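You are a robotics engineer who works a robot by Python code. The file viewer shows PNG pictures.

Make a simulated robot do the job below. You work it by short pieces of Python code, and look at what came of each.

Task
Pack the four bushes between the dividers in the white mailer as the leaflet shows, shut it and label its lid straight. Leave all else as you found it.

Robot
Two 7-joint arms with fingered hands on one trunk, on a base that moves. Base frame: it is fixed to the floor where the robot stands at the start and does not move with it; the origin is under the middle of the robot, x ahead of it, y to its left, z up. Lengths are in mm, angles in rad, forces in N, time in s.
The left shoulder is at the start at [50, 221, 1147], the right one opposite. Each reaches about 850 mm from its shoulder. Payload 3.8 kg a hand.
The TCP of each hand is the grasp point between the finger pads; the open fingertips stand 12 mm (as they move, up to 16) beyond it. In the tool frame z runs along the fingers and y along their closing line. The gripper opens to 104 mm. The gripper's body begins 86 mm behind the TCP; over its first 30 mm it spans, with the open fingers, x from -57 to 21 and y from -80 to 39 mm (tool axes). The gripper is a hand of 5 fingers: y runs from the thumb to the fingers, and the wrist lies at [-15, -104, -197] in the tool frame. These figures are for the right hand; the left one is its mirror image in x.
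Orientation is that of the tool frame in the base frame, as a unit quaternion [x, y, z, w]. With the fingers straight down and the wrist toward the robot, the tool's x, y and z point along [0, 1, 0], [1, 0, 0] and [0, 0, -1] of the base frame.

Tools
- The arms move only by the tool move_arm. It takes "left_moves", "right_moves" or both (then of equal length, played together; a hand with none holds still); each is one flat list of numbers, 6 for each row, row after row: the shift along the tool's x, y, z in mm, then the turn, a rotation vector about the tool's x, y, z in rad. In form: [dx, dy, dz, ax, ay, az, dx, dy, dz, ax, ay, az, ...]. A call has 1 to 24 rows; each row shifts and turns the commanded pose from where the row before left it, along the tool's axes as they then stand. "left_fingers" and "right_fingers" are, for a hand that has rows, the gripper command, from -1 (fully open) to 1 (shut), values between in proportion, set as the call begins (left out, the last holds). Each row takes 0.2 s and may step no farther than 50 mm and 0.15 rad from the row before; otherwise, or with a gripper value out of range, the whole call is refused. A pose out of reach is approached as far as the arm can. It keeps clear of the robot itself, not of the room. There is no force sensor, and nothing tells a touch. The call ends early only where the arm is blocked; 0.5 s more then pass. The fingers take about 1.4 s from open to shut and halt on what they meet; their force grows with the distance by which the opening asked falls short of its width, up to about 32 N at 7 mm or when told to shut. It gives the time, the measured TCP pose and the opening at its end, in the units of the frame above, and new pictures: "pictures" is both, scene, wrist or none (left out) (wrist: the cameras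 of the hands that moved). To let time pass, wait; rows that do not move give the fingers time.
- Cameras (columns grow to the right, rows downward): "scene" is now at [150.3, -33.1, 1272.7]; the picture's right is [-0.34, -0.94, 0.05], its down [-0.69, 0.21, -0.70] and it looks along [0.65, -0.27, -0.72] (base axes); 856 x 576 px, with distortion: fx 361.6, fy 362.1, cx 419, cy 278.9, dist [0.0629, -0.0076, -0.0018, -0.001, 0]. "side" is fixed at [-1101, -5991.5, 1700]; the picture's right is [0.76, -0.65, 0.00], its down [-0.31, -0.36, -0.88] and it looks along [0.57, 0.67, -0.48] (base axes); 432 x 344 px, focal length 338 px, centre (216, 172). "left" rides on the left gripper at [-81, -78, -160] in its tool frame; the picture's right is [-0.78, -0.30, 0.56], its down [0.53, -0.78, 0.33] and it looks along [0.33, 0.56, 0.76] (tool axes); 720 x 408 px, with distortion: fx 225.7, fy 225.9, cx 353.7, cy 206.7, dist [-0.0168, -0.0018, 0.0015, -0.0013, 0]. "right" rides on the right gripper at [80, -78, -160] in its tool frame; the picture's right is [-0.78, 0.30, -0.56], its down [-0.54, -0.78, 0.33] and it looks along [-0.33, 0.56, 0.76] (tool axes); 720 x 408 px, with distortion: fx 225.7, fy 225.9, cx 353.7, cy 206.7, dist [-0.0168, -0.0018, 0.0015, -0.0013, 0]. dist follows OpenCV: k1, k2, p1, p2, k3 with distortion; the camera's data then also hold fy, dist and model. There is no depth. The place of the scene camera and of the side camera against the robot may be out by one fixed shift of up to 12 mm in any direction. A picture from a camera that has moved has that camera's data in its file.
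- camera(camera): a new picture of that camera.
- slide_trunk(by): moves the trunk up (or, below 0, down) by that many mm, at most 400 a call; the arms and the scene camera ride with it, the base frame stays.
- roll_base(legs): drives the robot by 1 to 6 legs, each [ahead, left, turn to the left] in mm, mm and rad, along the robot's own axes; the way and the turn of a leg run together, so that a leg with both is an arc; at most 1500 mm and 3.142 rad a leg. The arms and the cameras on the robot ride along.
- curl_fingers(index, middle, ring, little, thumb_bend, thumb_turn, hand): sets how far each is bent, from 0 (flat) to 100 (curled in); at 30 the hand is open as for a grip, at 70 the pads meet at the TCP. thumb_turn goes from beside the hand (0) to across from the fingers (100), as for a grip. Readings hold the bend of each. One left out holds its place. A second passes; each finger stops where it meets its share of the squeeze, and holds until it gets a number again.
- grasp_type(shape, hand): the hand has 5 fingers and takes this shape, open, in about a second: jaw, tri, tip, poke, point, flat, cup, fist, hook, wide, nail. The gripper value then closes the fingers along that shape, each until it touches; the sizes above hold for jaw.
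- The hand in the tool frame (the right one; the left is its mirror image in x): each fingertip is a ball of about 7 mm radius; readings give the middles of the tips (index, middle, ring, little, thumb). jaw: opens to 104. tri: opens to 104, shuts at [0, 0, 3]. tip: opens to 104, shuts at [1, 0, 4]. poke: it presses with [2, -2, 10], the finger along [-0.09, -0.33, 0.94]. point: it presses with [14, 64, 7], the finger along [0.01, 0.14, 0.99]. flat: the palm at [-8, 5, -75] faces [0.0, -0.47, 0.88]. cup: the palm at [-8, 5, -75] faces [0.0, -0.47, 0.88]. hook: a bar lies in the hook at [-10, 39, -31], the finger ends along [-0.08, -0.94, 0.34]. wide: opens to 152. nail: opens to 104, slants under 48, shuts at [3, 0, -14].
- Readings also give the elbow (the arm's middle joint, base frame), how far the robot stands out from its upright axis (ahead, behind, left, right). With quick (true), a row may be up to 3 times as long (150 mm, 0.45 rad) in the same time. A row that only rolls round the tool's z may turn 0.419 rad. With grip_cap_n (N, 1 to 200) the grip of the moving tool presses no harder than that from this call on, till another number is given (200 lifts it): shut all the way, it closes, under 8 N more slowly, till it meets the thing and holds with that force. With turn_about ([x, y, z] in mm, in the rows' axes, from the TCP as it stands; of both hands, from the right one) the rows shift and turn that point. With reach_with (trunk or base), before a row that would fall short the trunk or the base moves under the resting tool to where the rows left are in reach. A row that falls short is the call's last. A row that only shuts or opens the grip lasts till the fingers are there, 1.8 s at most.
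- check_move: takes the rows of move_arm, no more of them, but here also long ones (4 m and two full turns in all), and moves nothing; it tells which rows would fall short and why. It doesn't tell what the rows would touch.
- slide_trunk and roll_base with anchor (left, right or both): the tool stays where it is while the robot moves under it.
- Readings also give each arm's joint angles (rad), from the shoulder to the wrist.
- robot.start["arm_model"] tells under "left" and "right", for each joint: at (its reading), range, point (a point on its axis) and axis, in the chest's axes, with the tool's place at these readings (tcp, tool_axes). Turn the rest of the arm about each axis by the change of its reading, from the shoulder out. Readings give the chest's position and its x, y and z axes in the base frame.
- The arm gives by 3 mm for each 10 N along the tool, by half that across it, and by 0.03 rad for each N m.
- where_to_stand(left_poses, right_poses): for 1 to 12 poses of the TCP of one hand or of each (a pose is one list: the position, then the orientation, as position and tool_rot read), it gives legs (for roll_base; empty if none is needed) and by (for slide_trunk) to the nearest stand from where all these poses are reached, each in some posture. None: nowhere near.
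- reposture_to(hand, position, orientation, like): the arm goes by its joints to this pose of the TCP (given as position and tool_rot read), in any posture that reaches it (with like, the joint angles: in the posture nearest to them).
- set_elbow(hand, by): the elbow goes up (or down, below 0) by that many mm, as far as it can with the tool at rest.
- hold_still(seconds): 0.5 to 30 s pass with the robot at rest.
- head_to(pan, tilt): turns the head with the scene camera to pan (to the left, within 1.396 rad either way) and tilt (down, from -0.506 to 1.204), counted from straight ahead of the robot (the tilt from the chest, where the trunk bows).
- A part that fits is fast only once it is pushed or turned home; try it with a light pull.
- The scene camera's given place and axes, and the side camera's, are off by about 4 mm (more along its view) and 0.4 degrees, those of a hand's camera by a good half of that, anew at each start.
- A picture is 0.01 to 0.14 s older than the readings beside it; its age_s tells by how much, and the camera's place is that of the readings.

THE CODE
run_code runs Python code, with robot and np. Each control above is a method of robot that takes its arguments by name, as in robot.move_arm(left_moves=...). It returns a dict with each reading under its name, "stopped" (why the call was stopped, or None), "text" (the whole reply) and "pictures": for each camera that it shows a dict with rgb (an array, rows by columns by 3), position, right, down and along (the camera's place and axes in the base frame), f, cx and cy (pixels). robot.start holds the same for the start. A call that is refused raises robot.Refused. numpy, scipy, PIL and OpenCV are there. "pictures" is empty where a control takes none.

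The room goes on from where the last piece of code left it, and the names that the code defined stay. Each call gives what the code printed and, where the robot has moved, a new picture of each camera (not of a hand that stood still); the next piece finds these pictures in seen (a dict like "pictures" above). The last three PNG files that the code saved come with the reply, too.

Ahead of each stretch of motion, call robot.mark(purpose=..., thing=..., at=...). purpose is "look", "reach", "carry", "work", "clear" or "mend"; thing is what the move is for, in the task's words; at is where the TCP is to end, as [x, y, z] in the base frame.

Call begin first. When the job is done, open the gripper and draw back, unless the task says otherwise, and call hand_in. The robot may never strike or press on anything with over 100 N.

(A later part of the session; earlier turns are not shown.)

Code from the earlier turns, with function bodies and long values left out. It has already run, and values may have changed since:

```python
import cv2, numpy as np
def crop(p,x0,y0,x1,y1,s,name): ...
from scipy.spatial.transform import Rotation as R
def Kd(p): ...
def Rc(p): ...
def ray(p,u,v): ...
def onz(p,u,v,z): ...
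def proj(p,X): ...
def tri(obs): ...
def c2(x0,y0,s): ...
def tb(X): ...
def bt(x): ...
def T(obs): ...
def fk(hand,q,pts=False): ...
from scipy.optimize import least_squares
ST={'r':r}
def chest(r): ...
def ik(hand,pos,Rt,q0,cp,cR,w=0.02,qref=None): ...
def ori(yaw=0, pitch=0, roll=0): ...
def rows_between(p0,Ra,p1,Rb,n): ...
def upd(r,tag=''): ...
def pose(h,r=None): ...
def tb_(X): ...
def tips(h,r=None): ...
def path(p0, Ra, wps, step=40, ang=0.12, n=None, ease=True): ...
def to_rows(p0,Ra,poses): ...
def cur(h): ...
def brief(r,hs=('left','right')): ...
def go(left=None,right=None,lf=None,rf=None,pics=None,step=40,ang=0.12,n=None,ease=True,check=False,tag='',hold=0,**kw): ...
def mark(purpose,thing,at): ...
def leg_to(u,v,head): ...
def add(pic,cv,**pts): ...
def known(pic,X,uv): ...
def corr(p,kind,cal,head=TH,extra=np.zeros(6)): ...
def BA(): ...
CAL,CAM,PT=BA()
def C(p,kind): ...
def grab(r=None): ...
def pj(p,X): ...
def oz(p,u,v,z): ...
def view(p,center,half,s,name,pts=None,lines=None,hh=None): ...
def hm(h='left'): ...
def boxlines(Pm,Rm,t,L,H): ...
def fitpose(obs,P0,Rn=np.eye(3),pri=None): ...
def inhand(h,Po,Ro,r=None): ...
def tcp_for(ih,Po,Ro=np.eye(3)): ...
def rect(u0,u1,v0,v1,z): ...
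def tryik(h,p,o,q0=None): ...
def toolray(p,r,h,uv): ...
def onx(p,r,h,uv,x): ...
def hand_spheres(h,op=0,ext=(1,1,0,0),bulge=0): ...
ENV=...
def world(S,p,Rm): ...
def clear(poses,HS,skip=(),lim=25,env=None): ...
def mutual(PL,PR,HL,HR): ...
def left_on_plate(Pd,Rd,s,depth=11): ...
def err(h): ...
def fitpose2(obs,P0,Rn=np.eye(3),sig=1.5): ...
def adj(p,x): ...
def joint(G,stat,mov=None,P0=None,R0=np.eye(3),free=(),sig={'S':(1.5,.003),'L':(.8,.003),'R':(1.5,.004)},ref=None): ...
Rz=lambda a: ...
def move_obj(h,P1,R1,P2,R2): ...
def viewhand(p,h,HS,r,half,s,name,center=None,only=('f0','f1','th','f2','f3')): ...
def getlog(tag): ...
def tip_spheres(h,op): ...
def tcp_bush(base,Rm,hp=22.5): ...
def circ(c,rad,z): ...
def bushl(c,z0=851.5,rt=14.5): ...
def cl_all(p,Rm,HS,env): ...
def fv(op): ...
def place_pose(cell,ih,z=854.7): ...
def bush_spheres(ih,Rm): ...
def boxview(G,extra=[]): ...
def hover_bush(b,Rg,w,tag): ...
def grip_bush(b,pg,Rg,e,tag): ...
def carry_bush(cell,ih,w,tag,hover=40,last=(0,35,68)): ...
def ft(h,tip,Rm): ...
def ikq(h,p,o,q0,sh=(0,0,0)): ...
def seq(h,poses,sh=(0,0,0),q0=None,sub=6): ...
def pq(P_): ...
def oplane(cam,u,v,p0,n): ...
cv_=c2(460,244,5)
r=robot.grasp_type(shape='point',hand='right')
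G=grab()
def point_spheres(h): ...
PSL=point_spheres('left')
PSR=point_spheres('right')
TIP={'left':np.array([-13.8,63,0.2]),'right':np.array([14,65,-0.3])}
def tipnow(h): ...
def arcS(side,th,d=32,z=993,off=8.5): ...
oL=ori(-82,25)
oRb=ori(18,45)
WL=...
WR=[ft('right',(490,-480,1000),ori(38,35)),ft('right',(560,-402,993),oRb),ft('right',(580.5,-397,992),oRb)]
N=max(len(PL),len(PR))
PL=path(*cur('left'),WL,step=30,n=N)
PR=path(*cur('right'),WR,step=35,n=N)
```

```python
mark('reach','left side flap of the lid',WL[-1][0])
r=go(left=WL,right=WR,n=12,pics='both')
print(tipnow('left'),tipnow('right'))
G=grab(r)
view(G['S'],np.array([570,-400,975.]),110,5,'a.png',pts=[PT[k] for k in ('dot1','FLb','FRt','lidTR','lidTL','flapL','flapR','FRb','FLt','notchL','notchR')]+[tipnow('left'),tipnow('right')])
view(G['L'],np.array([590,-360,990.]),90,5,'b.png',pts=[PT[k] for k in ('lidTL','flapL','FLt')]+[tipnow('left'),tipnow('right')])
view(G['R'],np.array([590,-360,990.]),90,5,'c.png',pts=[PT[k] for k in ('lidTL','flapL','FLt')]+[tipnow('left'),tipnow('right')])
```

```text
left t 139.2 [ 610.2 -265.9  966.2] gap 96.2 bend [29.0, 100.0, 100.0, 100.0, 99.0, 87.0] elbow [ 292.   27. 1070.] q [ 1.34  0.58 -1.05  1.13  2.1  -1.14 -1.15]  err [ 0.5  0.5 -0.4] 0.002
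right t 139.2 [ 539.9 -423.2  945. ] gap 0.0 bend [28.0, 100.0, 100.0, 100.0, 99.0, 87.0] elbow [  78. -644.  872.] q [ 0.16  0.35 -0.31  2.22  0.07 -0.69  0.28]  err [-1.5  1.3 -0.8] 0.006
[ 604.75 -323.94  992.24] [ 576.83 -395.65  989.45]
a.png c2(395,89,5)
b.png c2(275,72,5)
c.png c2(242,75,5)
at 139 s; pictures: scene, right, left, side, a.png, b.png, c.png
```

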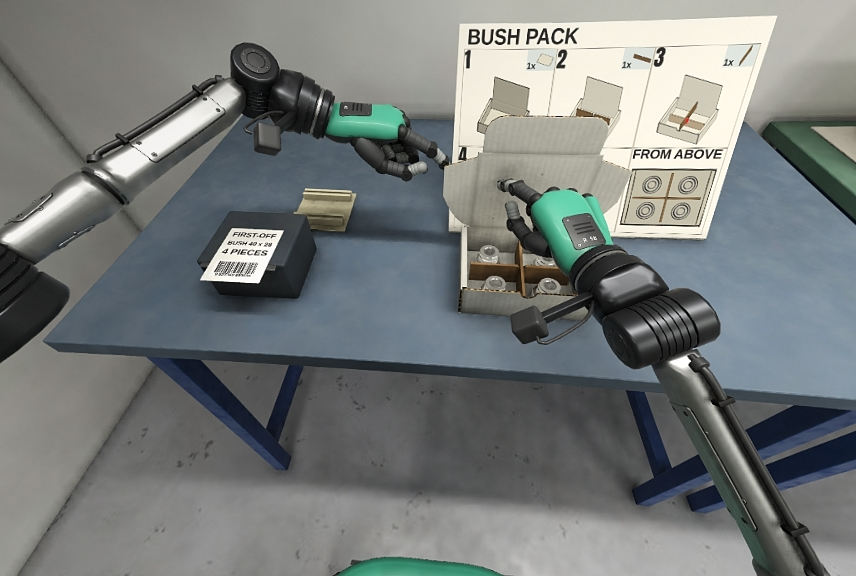

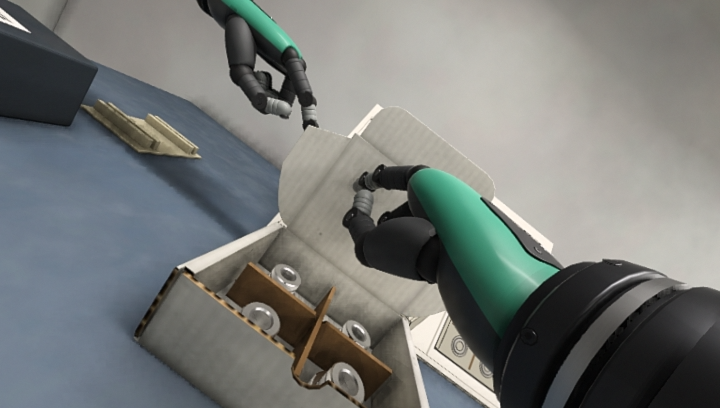

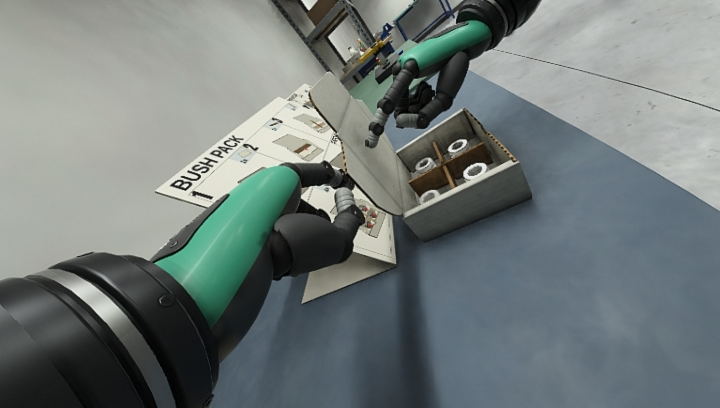

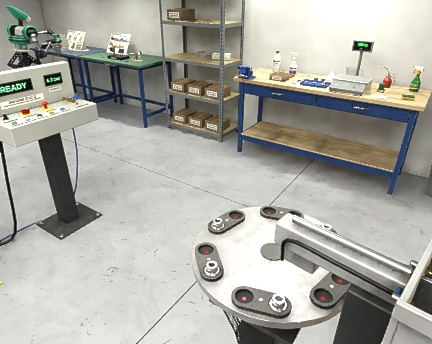

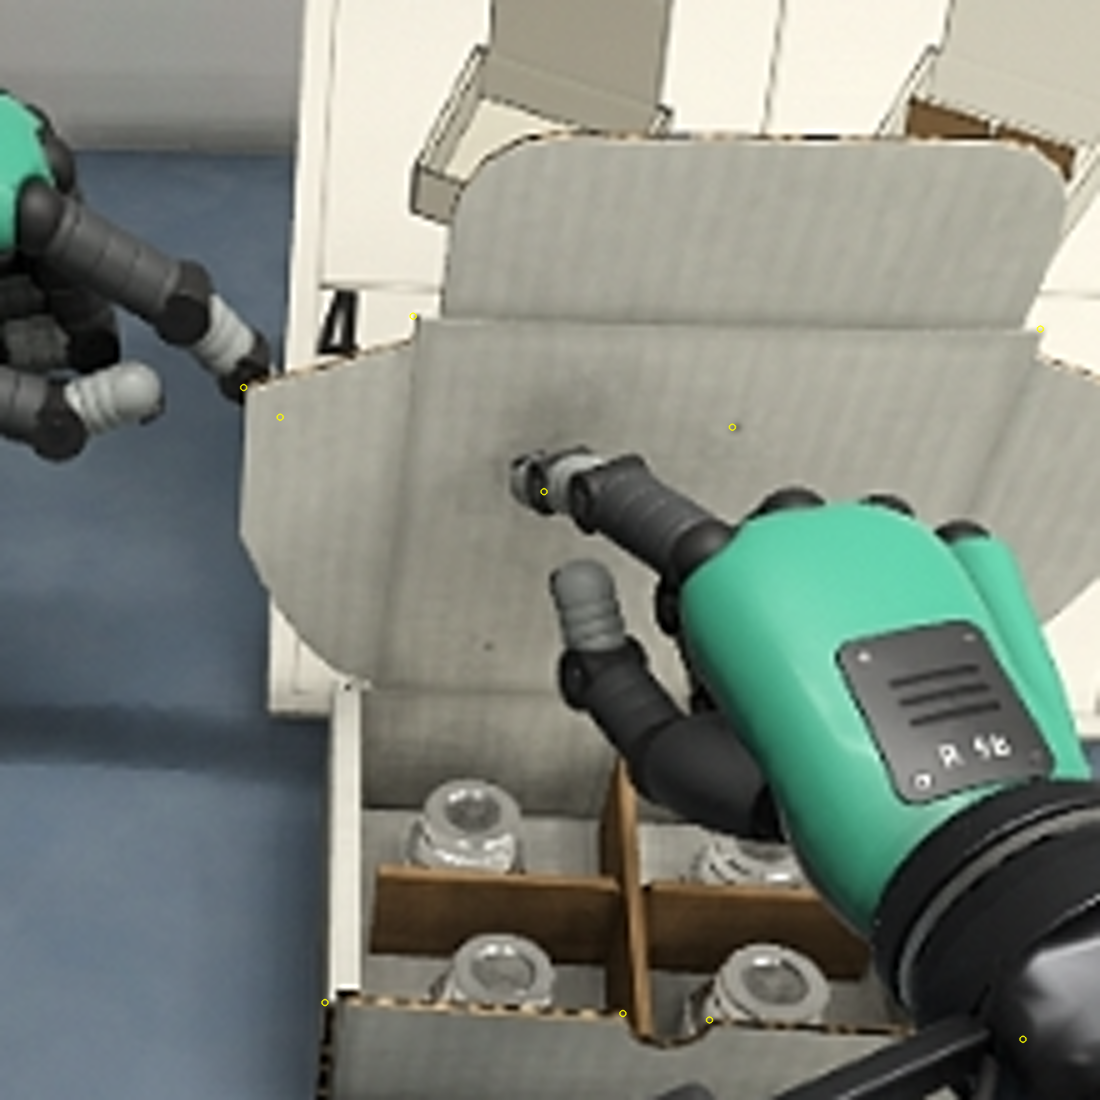

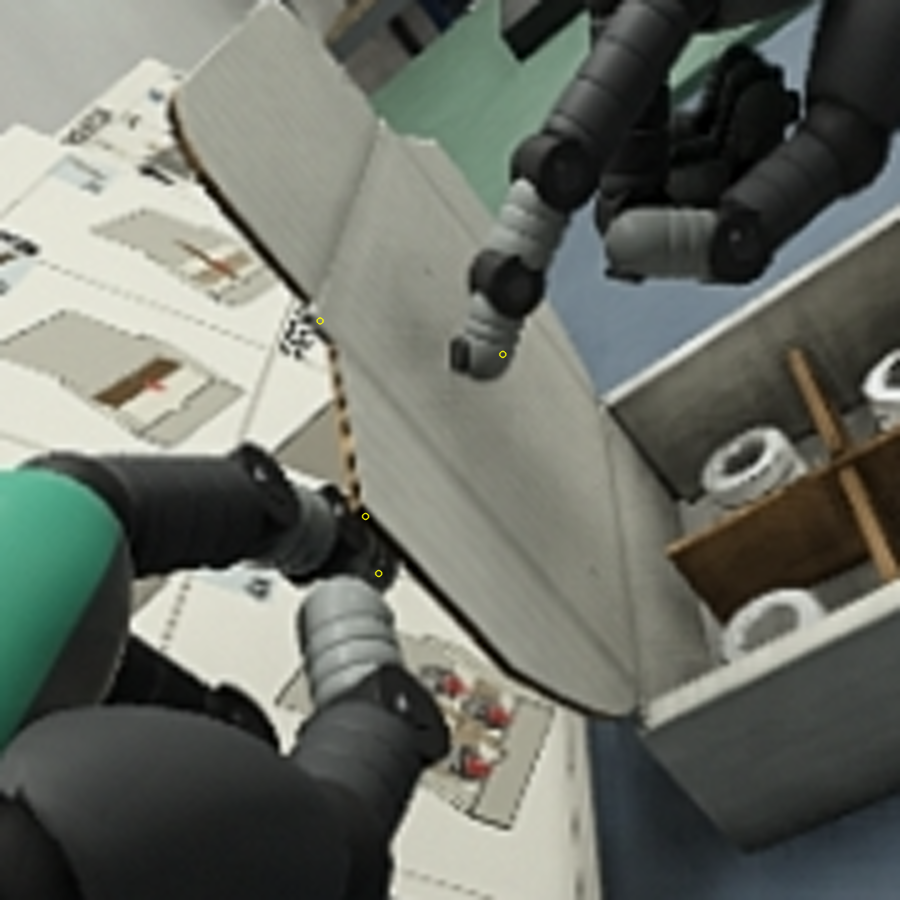

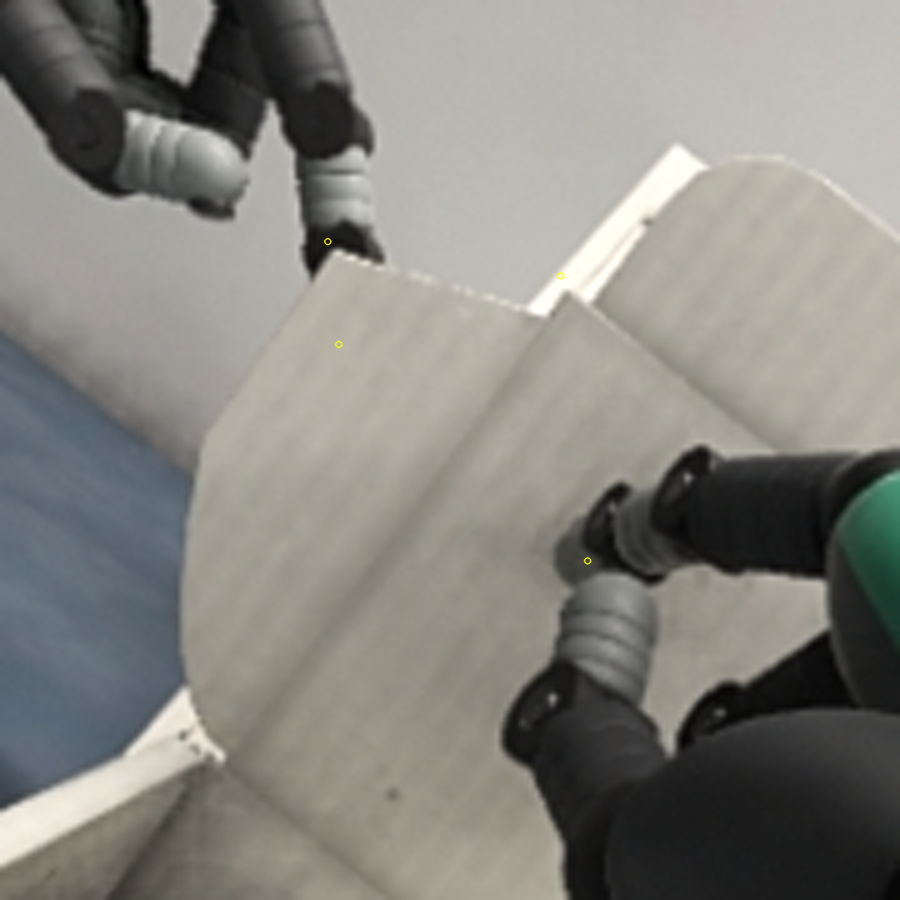

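```python
WL=[ft('left',arcS('L',th,d=31,z=991),ori(-82+th/9,25)) for th in (0,18,36,54,72,92)]
pr,Rr=cur('right')
mark('work','left side flap of the lid',WL[-1][0])
r=go(left=WL,right=[(pr+[3,0,0],Rr)]+[(pr+[3.01,0,0],Rr)],n=8,pics='both')
print(tipnow('left'),tipnow('right'))
def flapl(side,th,al=90,box=(0,0,0)):
    sg=1 if side=='L' else -1; cv=-357.3 if side=='L' else -511.5; t=np.radians(th);a=np.radians(al)
    e=np.array([-np.cos(a),0,np.sin(a)]);n=np.array([-np.sin(a),0,-np.cos(a)])
    o=np.array([591.7,cv,905.5]);w=np.cos(t)*np.array([0,sg,0])+np.sin(t)*n
    return [o+w*W+e*S+box for W,S in [(0,3),(10,4),(22,17),(35,40),(42.5,62),(42.5,103),(0,119),(0,3)]]
def lidl(al=90,tk=0,box=(0,0,0)):
    a=np.radians(al);e=np.array([-np.cos(a),0,np.sin(a)]);o=np.array([591.7,0,905.5])+box;b=np.radians(al-tk);e2=np.array([-np.cos(b),0,np.sin(b)]);V=lambda v:np.array([0,v,0])
    c=o+125*e
    return [[o+V(-356.6),c+V(-356.6),c+V(-512.2),o+V(-512.2)],[c+V(-362),c+V(-362)+e2*29,c+V(-367)+e2*40,c+V(-380)+e2*46,c+V(-488)+e2*46,c+V(-501)+e2*40,c+V(-506.5)+e2*29,c+V(-506.5)]]
G=grab(r)
def show3(G,center,lines,pts=None,hs=(110,90,90)):
    for k,nm_,h_ in zip('SLR','abc',hs): view(G[k],np.array(center,float),h_,int(round(500/h_)),nm_+'.png',pts=pts,lines=lines)
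BP=[PT[k] for k in ('FLb','FRt','FRb','FLt','notchL','notchR','BLt')]
show3(G,(570,-380,965),lidl()+[flapl('L',90)],BP)
```

```text
left t 141.3 [ 557.7 -288.9  966. ] gap 96.2 bend [31.0, 100.0, 100.0, 100.0, 99.0, 87.0] elbow [ 254.   84. 1067.] q [ 1.29  0.81 -1.14  1.62  1.96 -0.78 -0.76]  err [2.  2.4 1.4] 0.009
right t 141.3 [ 542.  -424.9  945.1] gap 96.0 bend [30.0, 100.0, 100.0, 100.0, 99.0, 87.0] elbow [  79. -644.  870.] q [ 0.16  0.35 -0.3   2.22  0.08 -0.69  0.28]  err [-2.4 -0.5 -0.7] 0.006
[ 561.78 -344.69  990.61] [ 577.83 -398.98  988.  ]
a.png c2(380,93,5)
b.png c2(276,95,6)
c.png c2(238,108,6)
at 142 s; pictures: scene, left, side, a.png, b.png, c.png
```

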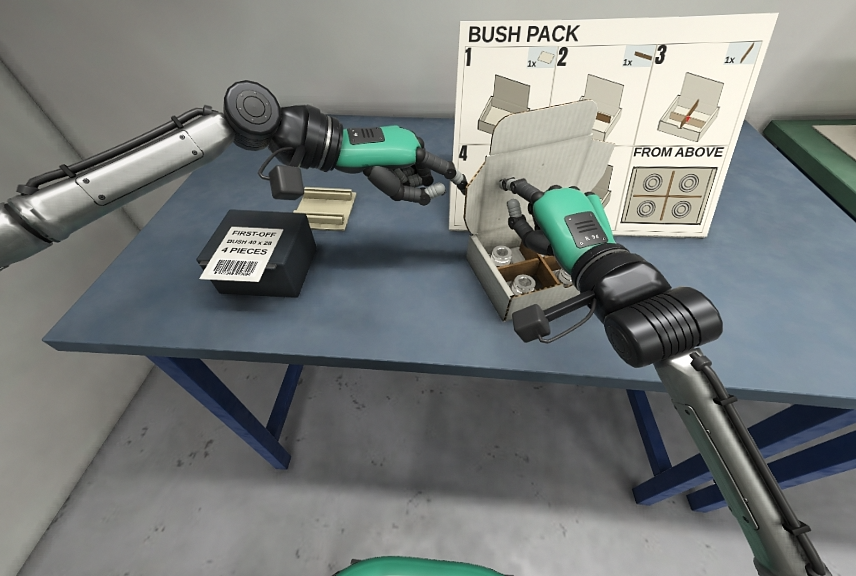

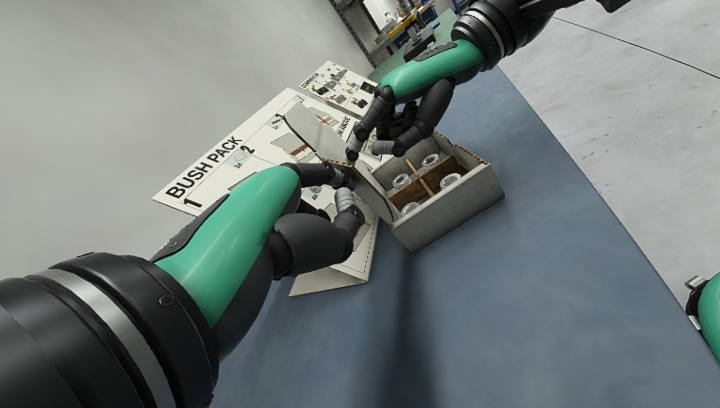

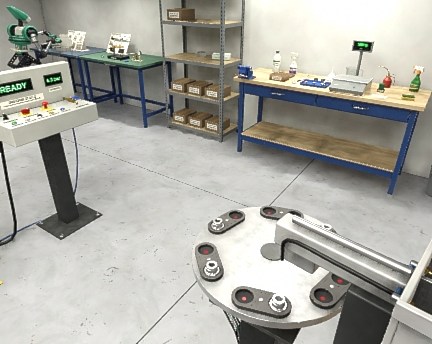

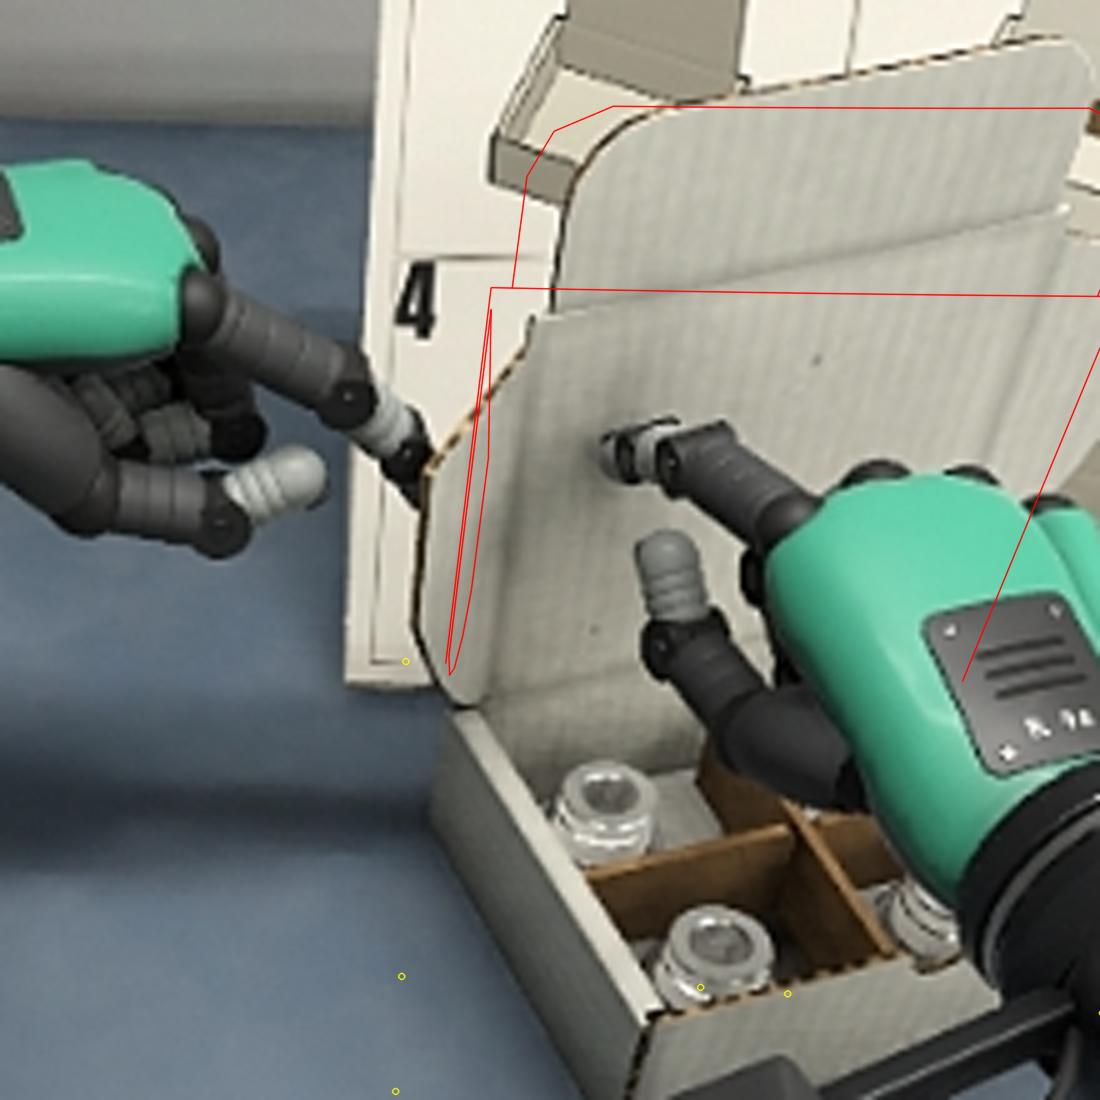

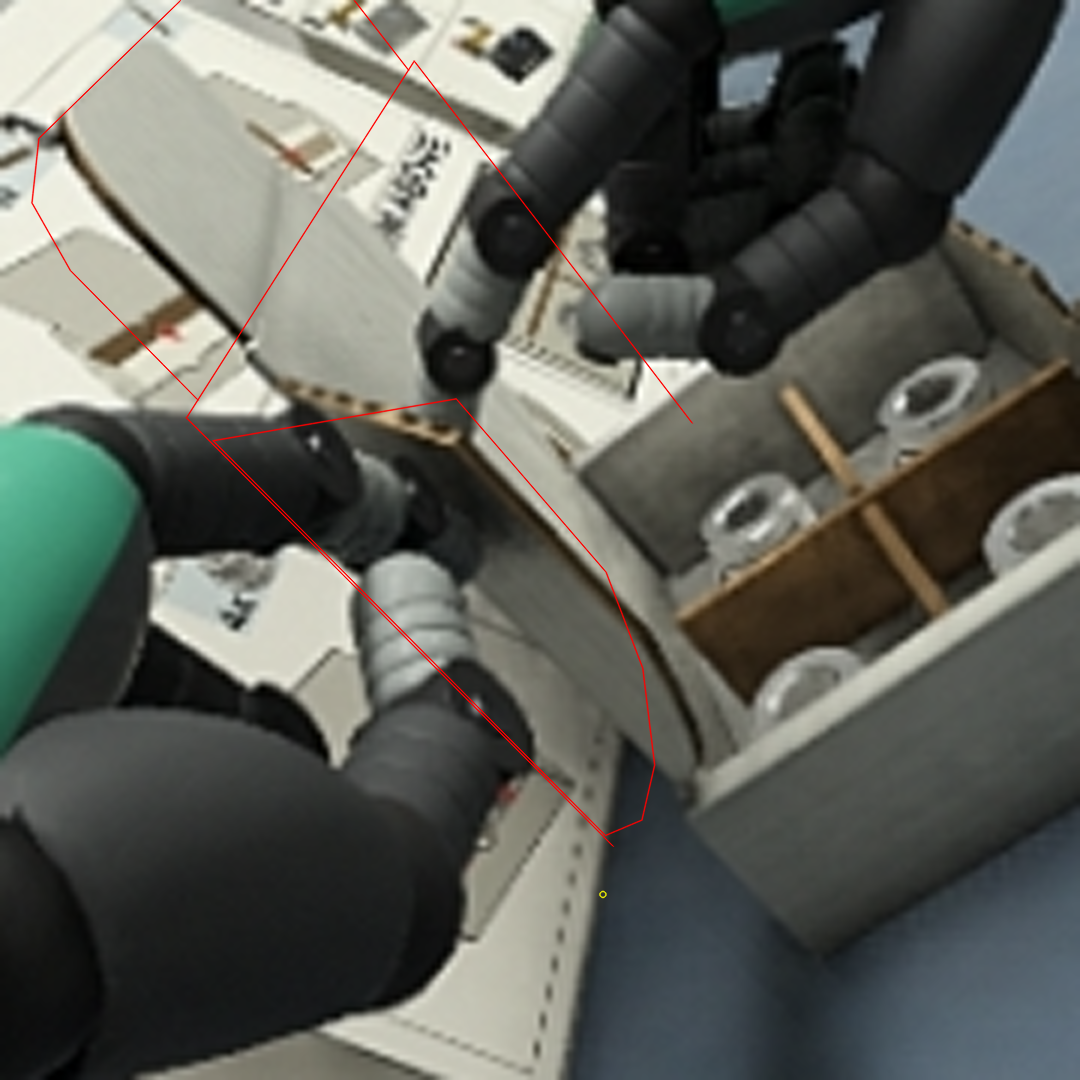

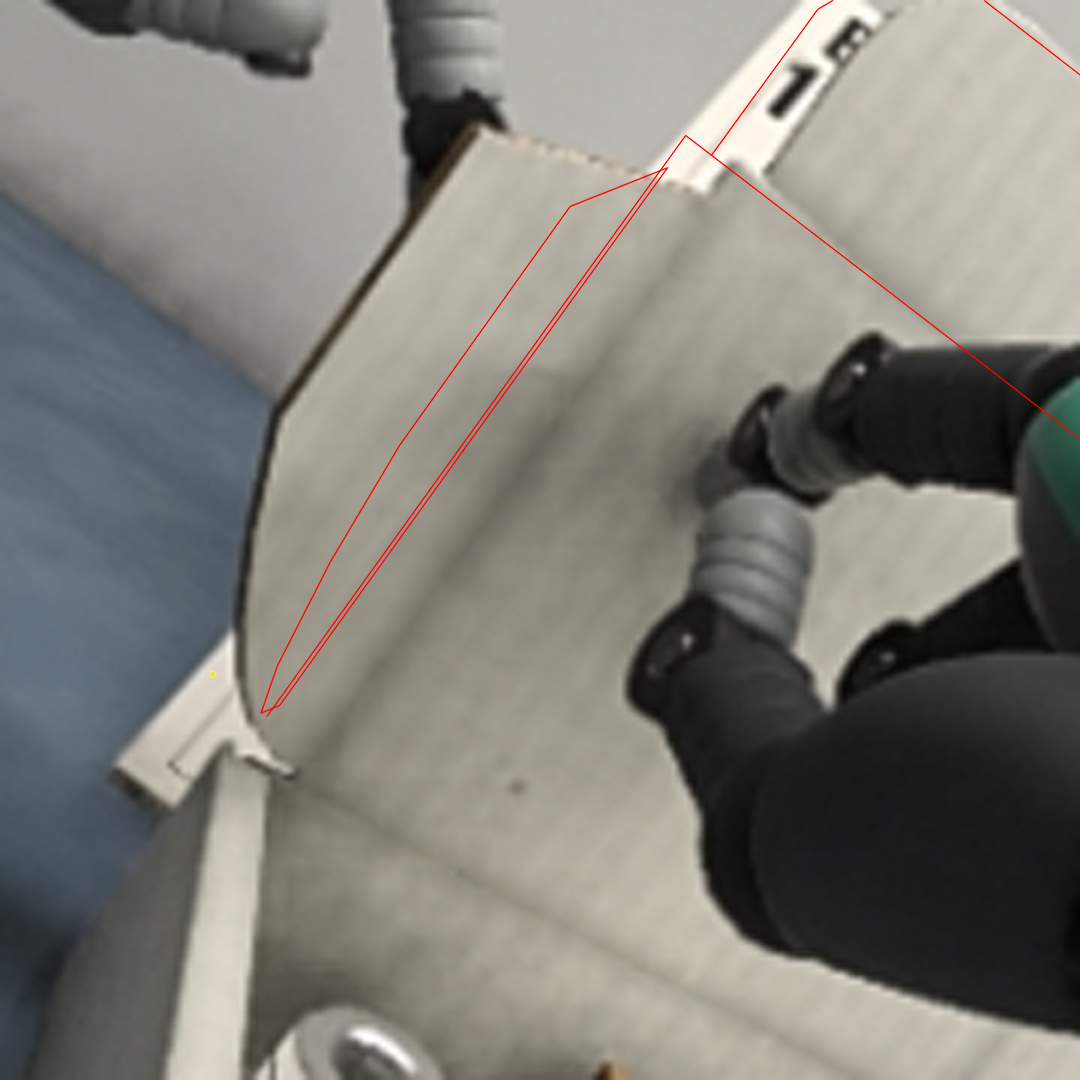

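```python
BC=np.array([528.5,-433.8,0])
def Rzz(d): return R.from_euler('z',d,degrees=True).as_matrix()
# state: du,dv,yaw,lid,flapL,flapR,tuck
def b2w(st,X): return (np.array(X,float)-BC)@Rzz(st[2]).T+BC+[st[0],st[1],0]
def w2b(st,X): return (np.array(X,float)-BC-[st[0],st[1],0])@Rzz(st[2])+BC
def lidpt(al,S,v,off=0):
    a=np.radians(al);return np.array([591.7,v,905.5])+S*np.array([-np.cos(a),0,np.sin(a)])+off*np.array([np.sin(a),0,np.cos(a)])
def flappt(side,th,al,W,S,off=0):
    sg=1 if side=='L' else -1; cv=-357.3 if side=='L' else -511.5; t=np.radians(th);a=np.radians(al)
    n=np.array([-np.sin(a),0,-np.cos(a)]);w=np.cos(t)*np.array([0,sg,0])+np.sin(t)*n;m=np.sin(t)*np.array([0,sg,0])-np.cos(t)*n
    return lidpt(al,S,cv)+w*W+m*off
def tuckpt(tk,al,W,v,off=0):
    b=np.radians(al-tk);return lidpt(al,125,v)+W*np.array([-np.cos(b),0,np.sin(b)])+off*np.array([np.sin(b),0,np.cos(b)])
def feat(st,n):
    al,fl,fr,tk=st[3:7]
    if n in ('FLb','FRt','FRb','FLt','notchL','notchR','BLt','BRt','iFL','iFR','iBR'): X=PT[n]
    elif n=='BLb': X=[593,-344.3,851.5]
    elif n=='BRb': X=[593,-523,851.5]
    elif n=='dot1': X=lidpt(al,95.9,-444.1,-1.2)
    elif n=='dot2': X=lidpt(al,19,-388,-1.2)
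    elif n=='lidTL': X=lidpt(al,125,-356.6)
    elif n=='lidTR': X=lidpt(al,125,-512.2)
    elif n=='flapL': X=flappt('L',fl,al,43.3,102.5)
    elif n=='flapR': X=flappt('R',fr,al,43.3,102.5)
    elif n=='flapL2': X=flappt('L',fl,al,43.3,62)
    elif n=='flapR2': X=flappt('R',fr,al,43.3,62)
    elif n=='tuckL': X=tuckpt(tk,al,46,-380)
    elif n=='tuckR': X=tuckpt(tk,al,46,-488)
    return b2w(st,X)
def fitbox(obs,st0,sig=(50,50,50,30,60,60,60)):
    ks=list(obs);st0=np.array(st0,float)
    def f(x):
        res=[]
        for i,k in enumerate(ks):
            cam,d=obs[k]
            for n,uv in d.items(): res.append((pj(cam,feat(x,n))[0]+x[7+2*i:9+2*i]-uv)/0.5)
            res.append(x[7+2*i:9+2*i]/(0.7 if k[0]=='S' else 2.0))
        res.append((x[:7]-st0)/np.array(sig));return np.concatenate(res)
    s=least_squares(f,np.r_[st0,np.zeros(2*len(ks))],loss='soft_l1')
    print('state du,dv,yaw,lid,flapL,flapR,tuck',s.x[:7].round(1),'shifts',s.x[7:].round(1),'rms',(np.sqrt(np.mean(s.fun**2))*.5).round(2))
    return s.x[:7]
def boxl(st):
    al,fl,fr,tk=st[3:7]
    Ls=lidl(al,tk)+[flapl('L',fl,al),flapl('R',fr,al)]
    for z in (905.5,851.5): Ls.append([[464,-344,z],[593,-344,z],[593,-523,z],[464,-523,z],[464,-344,z]])
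    Ls.append([[467,-353,905.5],[590.5,-353,905.5],[590.5,-514,905.5],[467,-514,905.5],[467,-353,905.5]])
    return [b2w(st,np.array(L_,float)) for L_ in Ls]
a_=c2(380,93,5);b_=c2(276,95,6);c_=c2(238,108,6)
obs={'S':(G['S'],{'FLt':a_(645,1017),'BLt':a_(452,712),'BLb':a_(430,815),'lidTL':a_(530,317),'lidTR':a_(1066,205),'flapL':a_(430,470),'dot1':a_(817,359),'notchL':a_(912,955)}),
     'L':(G['L'],{'BLt':b_(690,810),'BLb':b_(818,950),'flapL':b_(462,440),'flapL2':b_(645,625)}),
     'R':(G['R'],{'flapL':c_(478,125),'lidTL':c_(728,160),'BLt':c_(222,750),'flapL2':c_(275,412)})}
st=fitbox(obs,[15,-20,20,90,40,0,0],sig=(50,50,50,30,60,3,3))
print('corners',[feat(st,n).round(1) for n in ('FLb','FRb','BLb','BRb','flapR')])
LP=[PT[k] for k in ('leafTR','leafBR','leafBL','cross','foot')]
view(G['S'],(590,170),190,3,'a.png',pts=LP,lines=boxl(st),hh=165)
view(G['L'],(380,200),140,4,'b.png',pts=LP,lines=boxl(st))
view(G['R'],(330,200),190,3,'c.png',pts=LP,lines=boxl(st))
```

```text
state du,dv,yaw,lid,flapL,flapR,tuck [ 18.8 -30.8  23.2  91.6  30.2  -0.    0. ] shifts [-0.1  0.2 -0.6 -0.2 -0.3  0.4] rms 1.5
corners [array([ 454.4, -408.2,  852.2]), array([ 522.3, -570.3,  852.2]), array([ 571.3, -356.9,  851.5]), array([ 641.7, -521.2,  851.5]), array([ 655.6, -549.8, 1008. ])]
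a.png c2(400,5,3)
b.png c2(240,60,4)
c.png c2(140,10,3)
at 142 s; pictures: a.png, b.png, c.png
```

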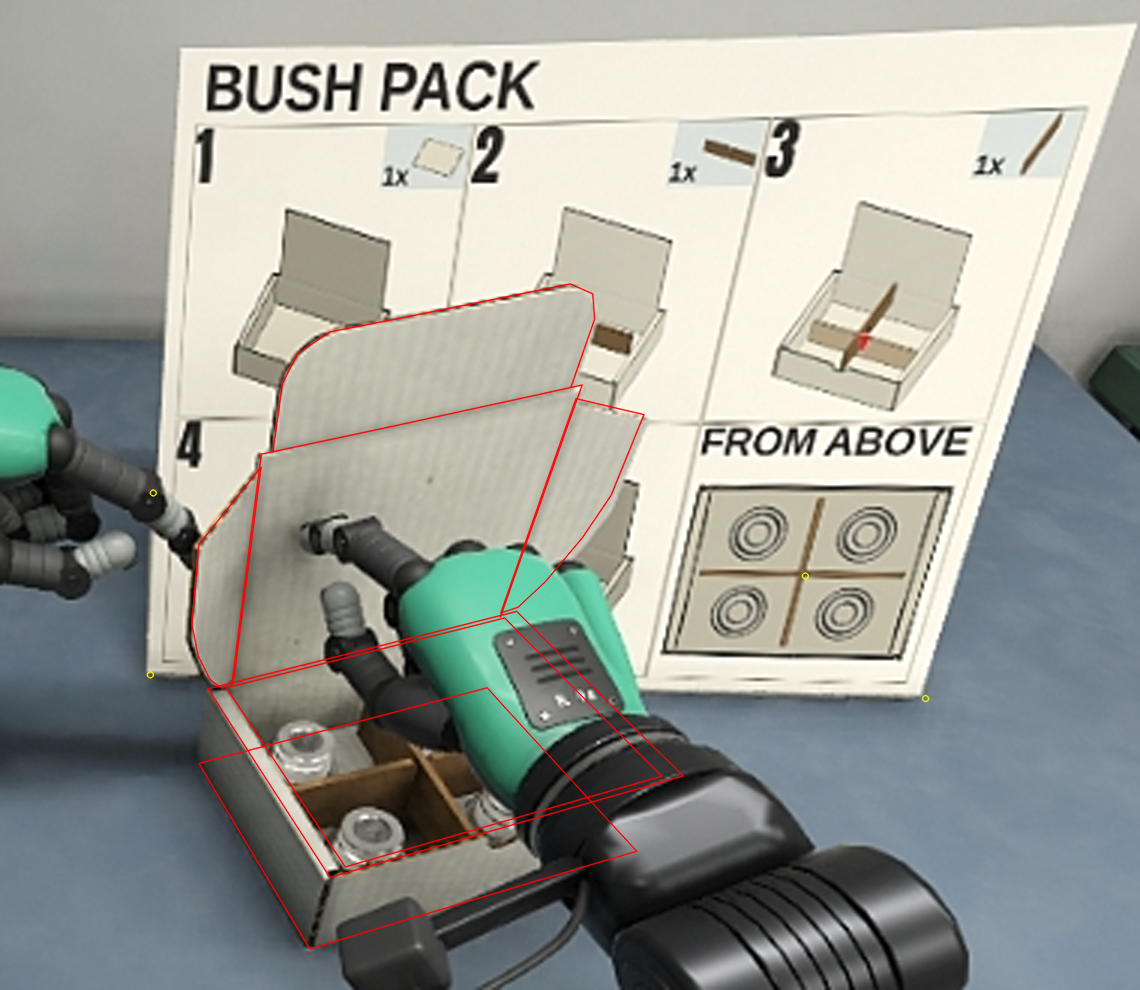

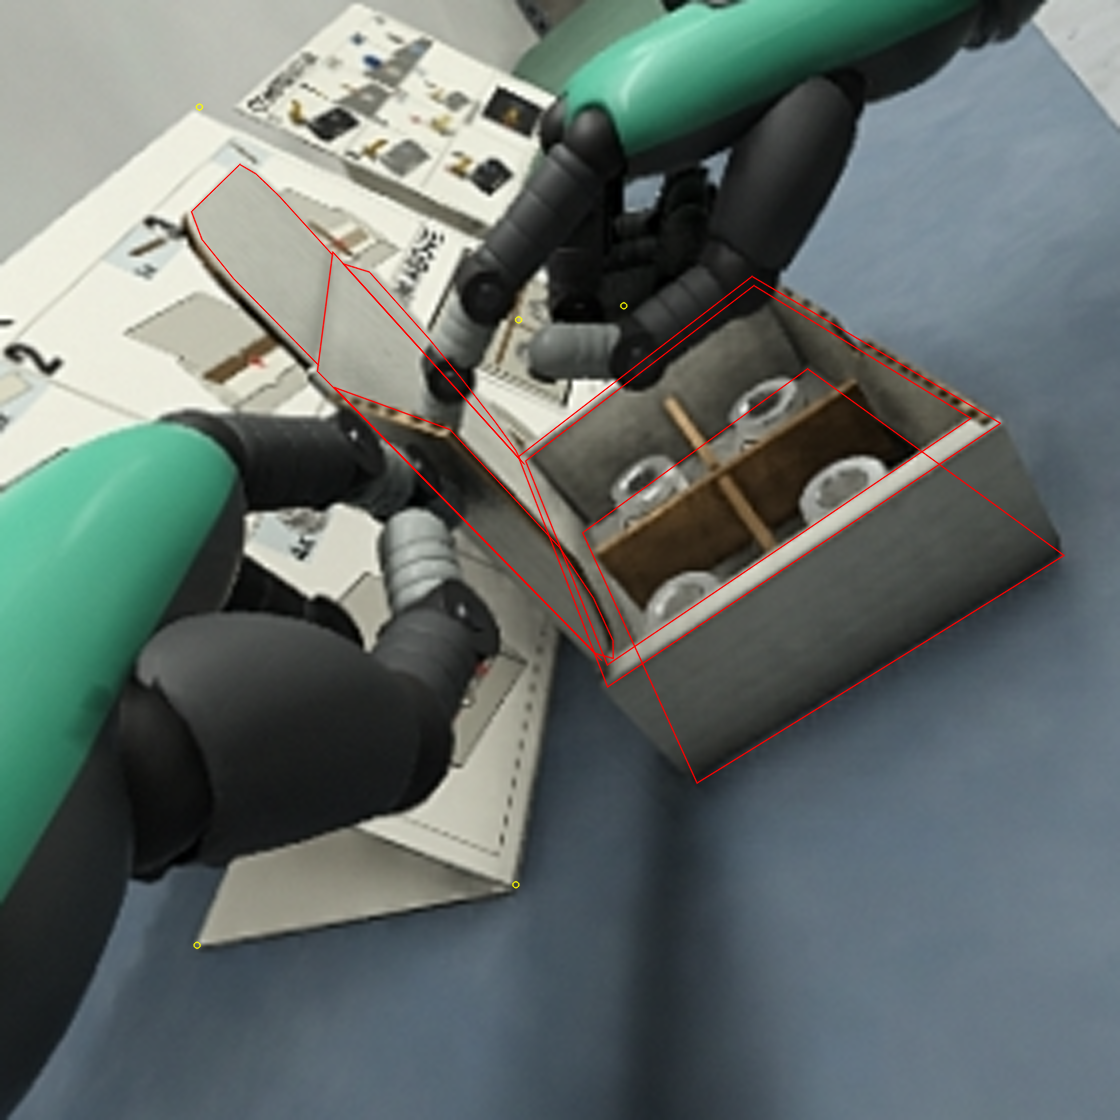

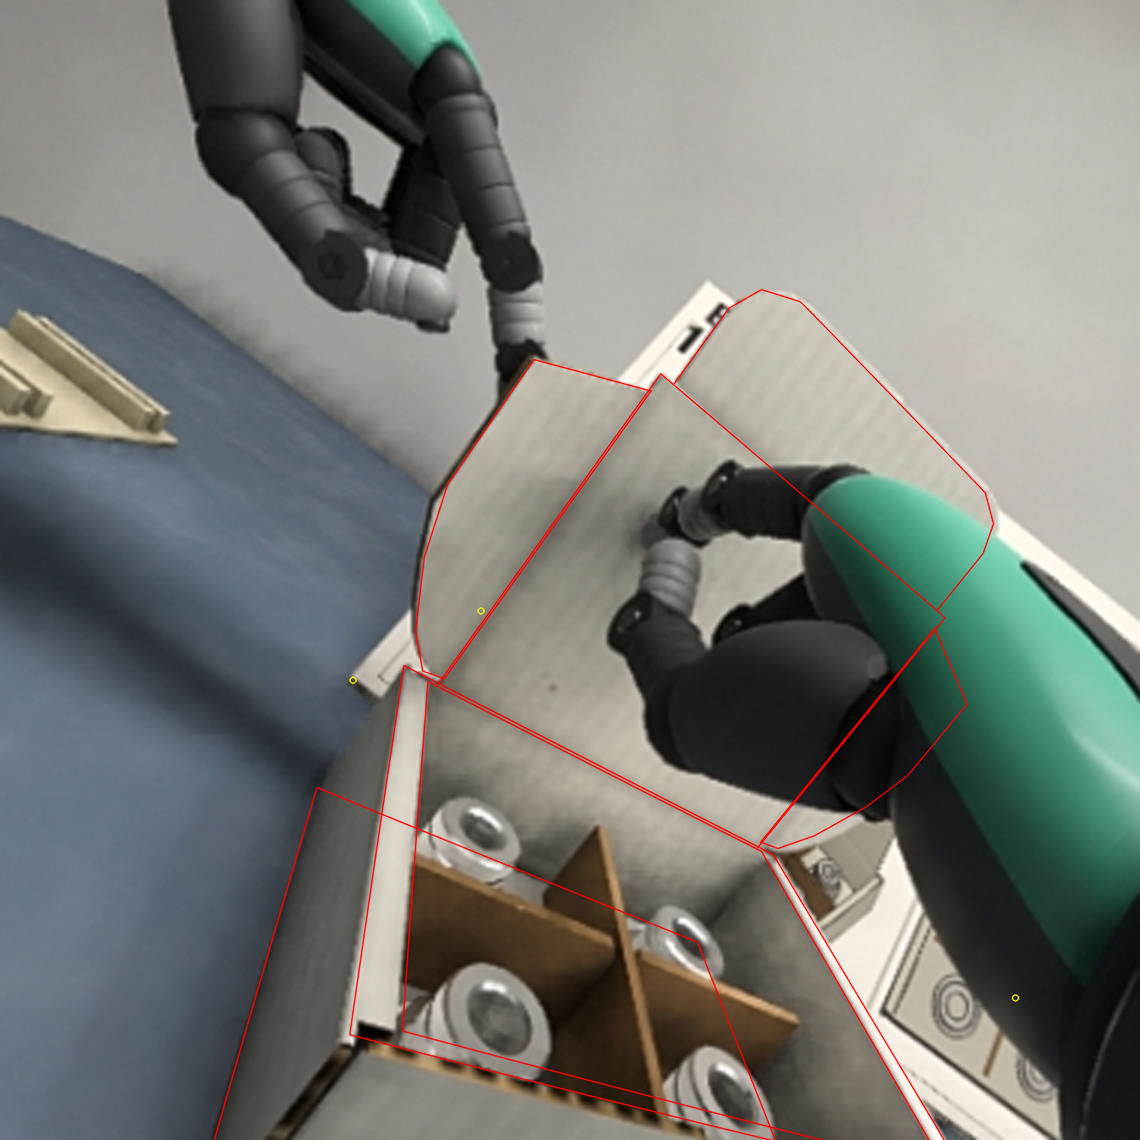

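```python
def envclear(poses,HS,st,lim=15,parts=None):
    # clearance of hand spheres to the box (state st), and to the fixed things
    S,nm=HS;best={}
    al,fl,fr,tk=st[3:7]
    pan={}
    pan['lid']=np.array([lidpt(al,s,v) for s in np.linspace(0,125,26) for v in np.linspace(-356.6,-512.2,32)])
    out=[(3,10),(17,22),(40,35),(62,42.5),(103,42.5),(119,1)]
    for sd,th in (('L',fl),('R',fr)):
        pan['flap'+sd]=np.array([flappt(sd,th,al,w,s) for s in np.linspace(3,119,30) for w in np.linspace(0,np.interp(s,*zip(*out)),10)])
    pan['tuck']=np.array([tuckpt(tk,al,w,v) for w in np.linspace(0,46,11) for v in np.linspace(-362-(np.interp(w,[29,40,46],[0,5,18])),-506.5+np.interp(w,[29,40,46],[0,5,18]),30)])
    pan={k:b2w(st,v) for k,v in pan.items()}
    def put(n,d,k):
        i=d.argmin()
        if d[i]<best.get(n,(lim,))[0]: best[n]=(round(float(d[i]),1),nm[i],k)
    def boxd(X,r_,lo,hi):
        q=np.maximum(np.array(lo)-X,X-np.array(hi));return np.linalg.norm(np.maximum(q,0),axis=1)+np.minimum(q.max(1),0)-r_
    for k,(p,Rm) in enumerate(poses):
        W=world(S,np.array(p,float),Rm);X=W[:,:3];r_=W[:,3]
        for n,Pn in pan.items(): put(n,np.linalg.norm(X[:,None]-Pn[None],axis=2).min(1)-r_-1.5,k)
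        put('box',boxd(w2b(st,X),r_,[464,-523,851],[593,-344,905.5]),k)
        for n in ('table','disp','label','rack'): put(n,boxd(X,r_,*ENV[n]),k)
        nl=np.array([-0.868,0,0.497]);d=(X-[638.5,0,854.7])@nl;dv=np.maximum(X[:,1]+328,-749-X[:,1]).clip(0)
        put('leaflet',np.hypot(d.clip(0),dv)-r_,k)
    return best
def sq(side,th,st,phi=25,zc=992,stand=0,Lh=14,pitch=45):
    sg=1 if side=='L' else -1; cv=-357.3 if side=='L' else -511.5; t=np.radians(th);f=np.radians(phi)
    if th<90-phi:
        E=np.array([591.7-43*np.sin(t),43*np.cos(t)]);n=np.array([np.sin(f),np.cos(f)]);a=np.array([np.cos(f),-np.sin(f)]);p=E+(8.5+stand)*n+Lh*a
    else:
        d=43-Lh;p=np.array([591.7-d*np.sin(t)+(8.5+stand)*np.cos(t),d*np.cos(t)+(8.5+stand)*np.sin(t)])
    h='left' if side=='L' else 'right'
    return ft(h,b2w(st,[p[0],cv+sg*p[1],zc-10.5]),ori(st[2]-sg*phi,pitch))
st1=st.copy()
def tipof(h,P_): return P_[0]+P_[1]@TIP[h]
tl=tipof('left',cur('left'));tr=tipof('right',cur('right'));print(tl,tr,w2b(st,tl),w2b(st,tr))
PLe=sq('L',0,st,stand=3);PRe=sq('R',0,st,stand=3)
WL=[ft('left',(572,-326,987),ori(-55,31)),PLe]
WR=[ft('right',b2w(st,(563,-425,990)),ori(24,45)),ft('right',b2w(st,(562,-545,985)),ori(42,45)),ft('right',b2w(st,(590,-571,983)),ori(48,45)),PRe]
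N=12
PL=path(*cur('left'),WL,n=N);PR=path(*cur('right'),WR,n=N,step=30)
s0=st.copy();s0[4]=0
for k in range(N): print(k,tipof('left',PL[k]).round(),envclear([PL[k]],PSL,s0),tipof('right',PR[k]).round(),envclear([PR[k]],PSR,st,lim=25))
print(mutual(PL,PR,PSL,PSR))
go(left=WL,right=WR,n=N,step=30,check=True)
```

```text
[ 560.42 -349.89  991.  ] [ 583.51 -397.    992.  ] [ 585.73 -333.52  991.  ] [ 588.42 -385.92  992.  ]
0 [ 563. -343.  990.] {'flapL': (-5.6, 'f0', 0)} [ 580. -410.  991.] {'lid': (5.1, 'tip', 0)}
1 [ 568. -333.  988.] {'flapL': (-4.6, 'f0', 0)} [ 577. -430.  991.] {'lid': (16.5, 'tip', 0)}
2 [ 572. -326.  987.] {'flapL': (2.0, 'f0', 0)} [ 575. -451.  990.] {}
3 [ 575. -323.  986.] {'flapL': (5.7, 'f0', 0)} [ 578. -472.  989.] {}
4 [ 577. -320.  984.] {'flapL': (8.7, 'f0', 0)} [ 584. -494.  988.] {}
5 [ 579. -317.  983.] {'flapL': (11.1, 'f0', 0)} [ 593. -515.  987.] {}
6 [ 580. -315.  982.] {'flapL': (12.5, 'f0', 0)} [ 603. -533.  986.] {}
7 [ 580. -313.  982.] {'flapL': (12.9, 'f0', 0)} [ 615. -548.  985.] {}
8 [ 579. -313.  981.] {'flapL': (11.7, 'f0', 0)} [ 629. -558.  985.] {'flapR': (18.2, 'tip', 0)}
9 [ 577. -314.  981.] {'flapL': (9.0, 'f0', 0)} [ 650. -566.  984.] {'flapR': (8.4, 'tip', 0)}
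10 [ 574. -317.  981.] {'flapL': (4.6, 'f0', 0)} [ 666. -560.  982.] {'flapR': (6.6, 'tip', 0)}
11 [ 573. -319.  981.] {'flapL': (1.9, 'f0', 0)} [ 671. -548.  982.] {'flapR': (2.1, 'f0', 0)}
(54.4, 'tip', 'tip', 0)
12 rows; every row is in reach
left fingertips at the last pose, as now bent (base frame): [[638.0, -149.0, 981.0], [546.0, -148.0, 973.0], [536.0, -135.0, 975.0], [530.0, -124.0, 978.0], [599.0, -163.0, 979.0]]
right fingertips at the last pose, as now bent (base frame): [[794.0, -342.0, 978.0], [777.0, -433.0, 971.0], [788.0, -446.0, 973.0], [797.0, -453.0, 976.0], [773.0, -378.0, 976.0]]
at 142 s; pictures: scene, side
```

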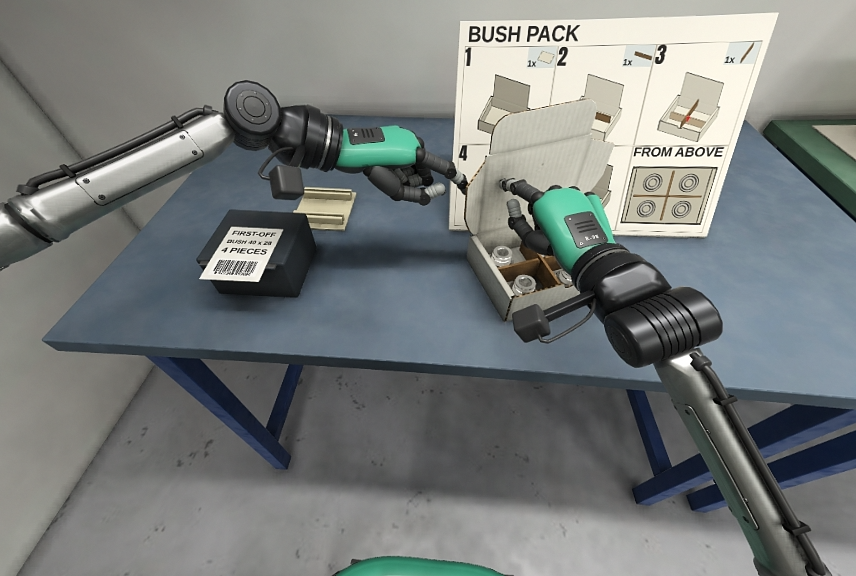

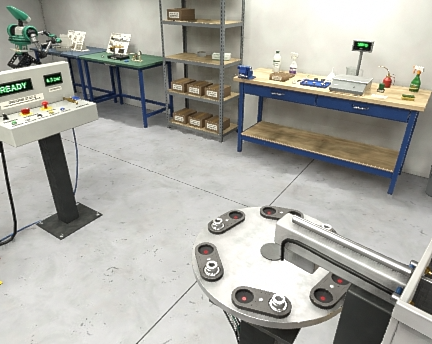

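```python
mark('mend','side flaps of the lid',PRe[0])
r=go(left=WL,right=WR,n=N,step=30,pics='both')
print(tipnow('left'),tipnow('right'))
G=grab(r)
def show3(G,st,center=None,hs=(125,100,100),pts=None):
    c=b2w(st,center if center is not None else (560,-434,960))
    for k,nm_,h_ in zip('SLR','abc',hs): view(G[k],c,h_,int(round(520/h_)),nm_+'.png',pts=pts,lines=boxl(st))
show3(G,s0,hs=(130,130,130))
```

```text
left t 145.3 [ 528.7 -302.8  937.8] gap 0.1 bend [28.0, 100.0, 100.0, 100.0, 99.0, 87.0] elbow [170.  -3. 901.] q [ 0.55  0.45 -0.94  2.15 -0.61 -1.22  1.09]  err [0.3 0.8 0.7] 0.005
right t 145.3 [ 650.  -590.9  934. ] gap 96.0 bend [29.0, 100.0, 100.0, 100.0, 99.0, 87.0] elbow [ 210. -794. 1109.] q [ 1.52  1.07 -1.72  1.26  0.22  0.65  1.2 ]  err [-0.7  0.5 -1.3] 0.002
[ 572.45 -317.97  981.78] [ 668.26 -548.82  977.61]
a.png c2(412,73,4)
b.png c2(359,0,4)
c.png c2(91,0,4)
at 145 s; pictures: scene, right, left, side, a.png, b.png, c.png
```

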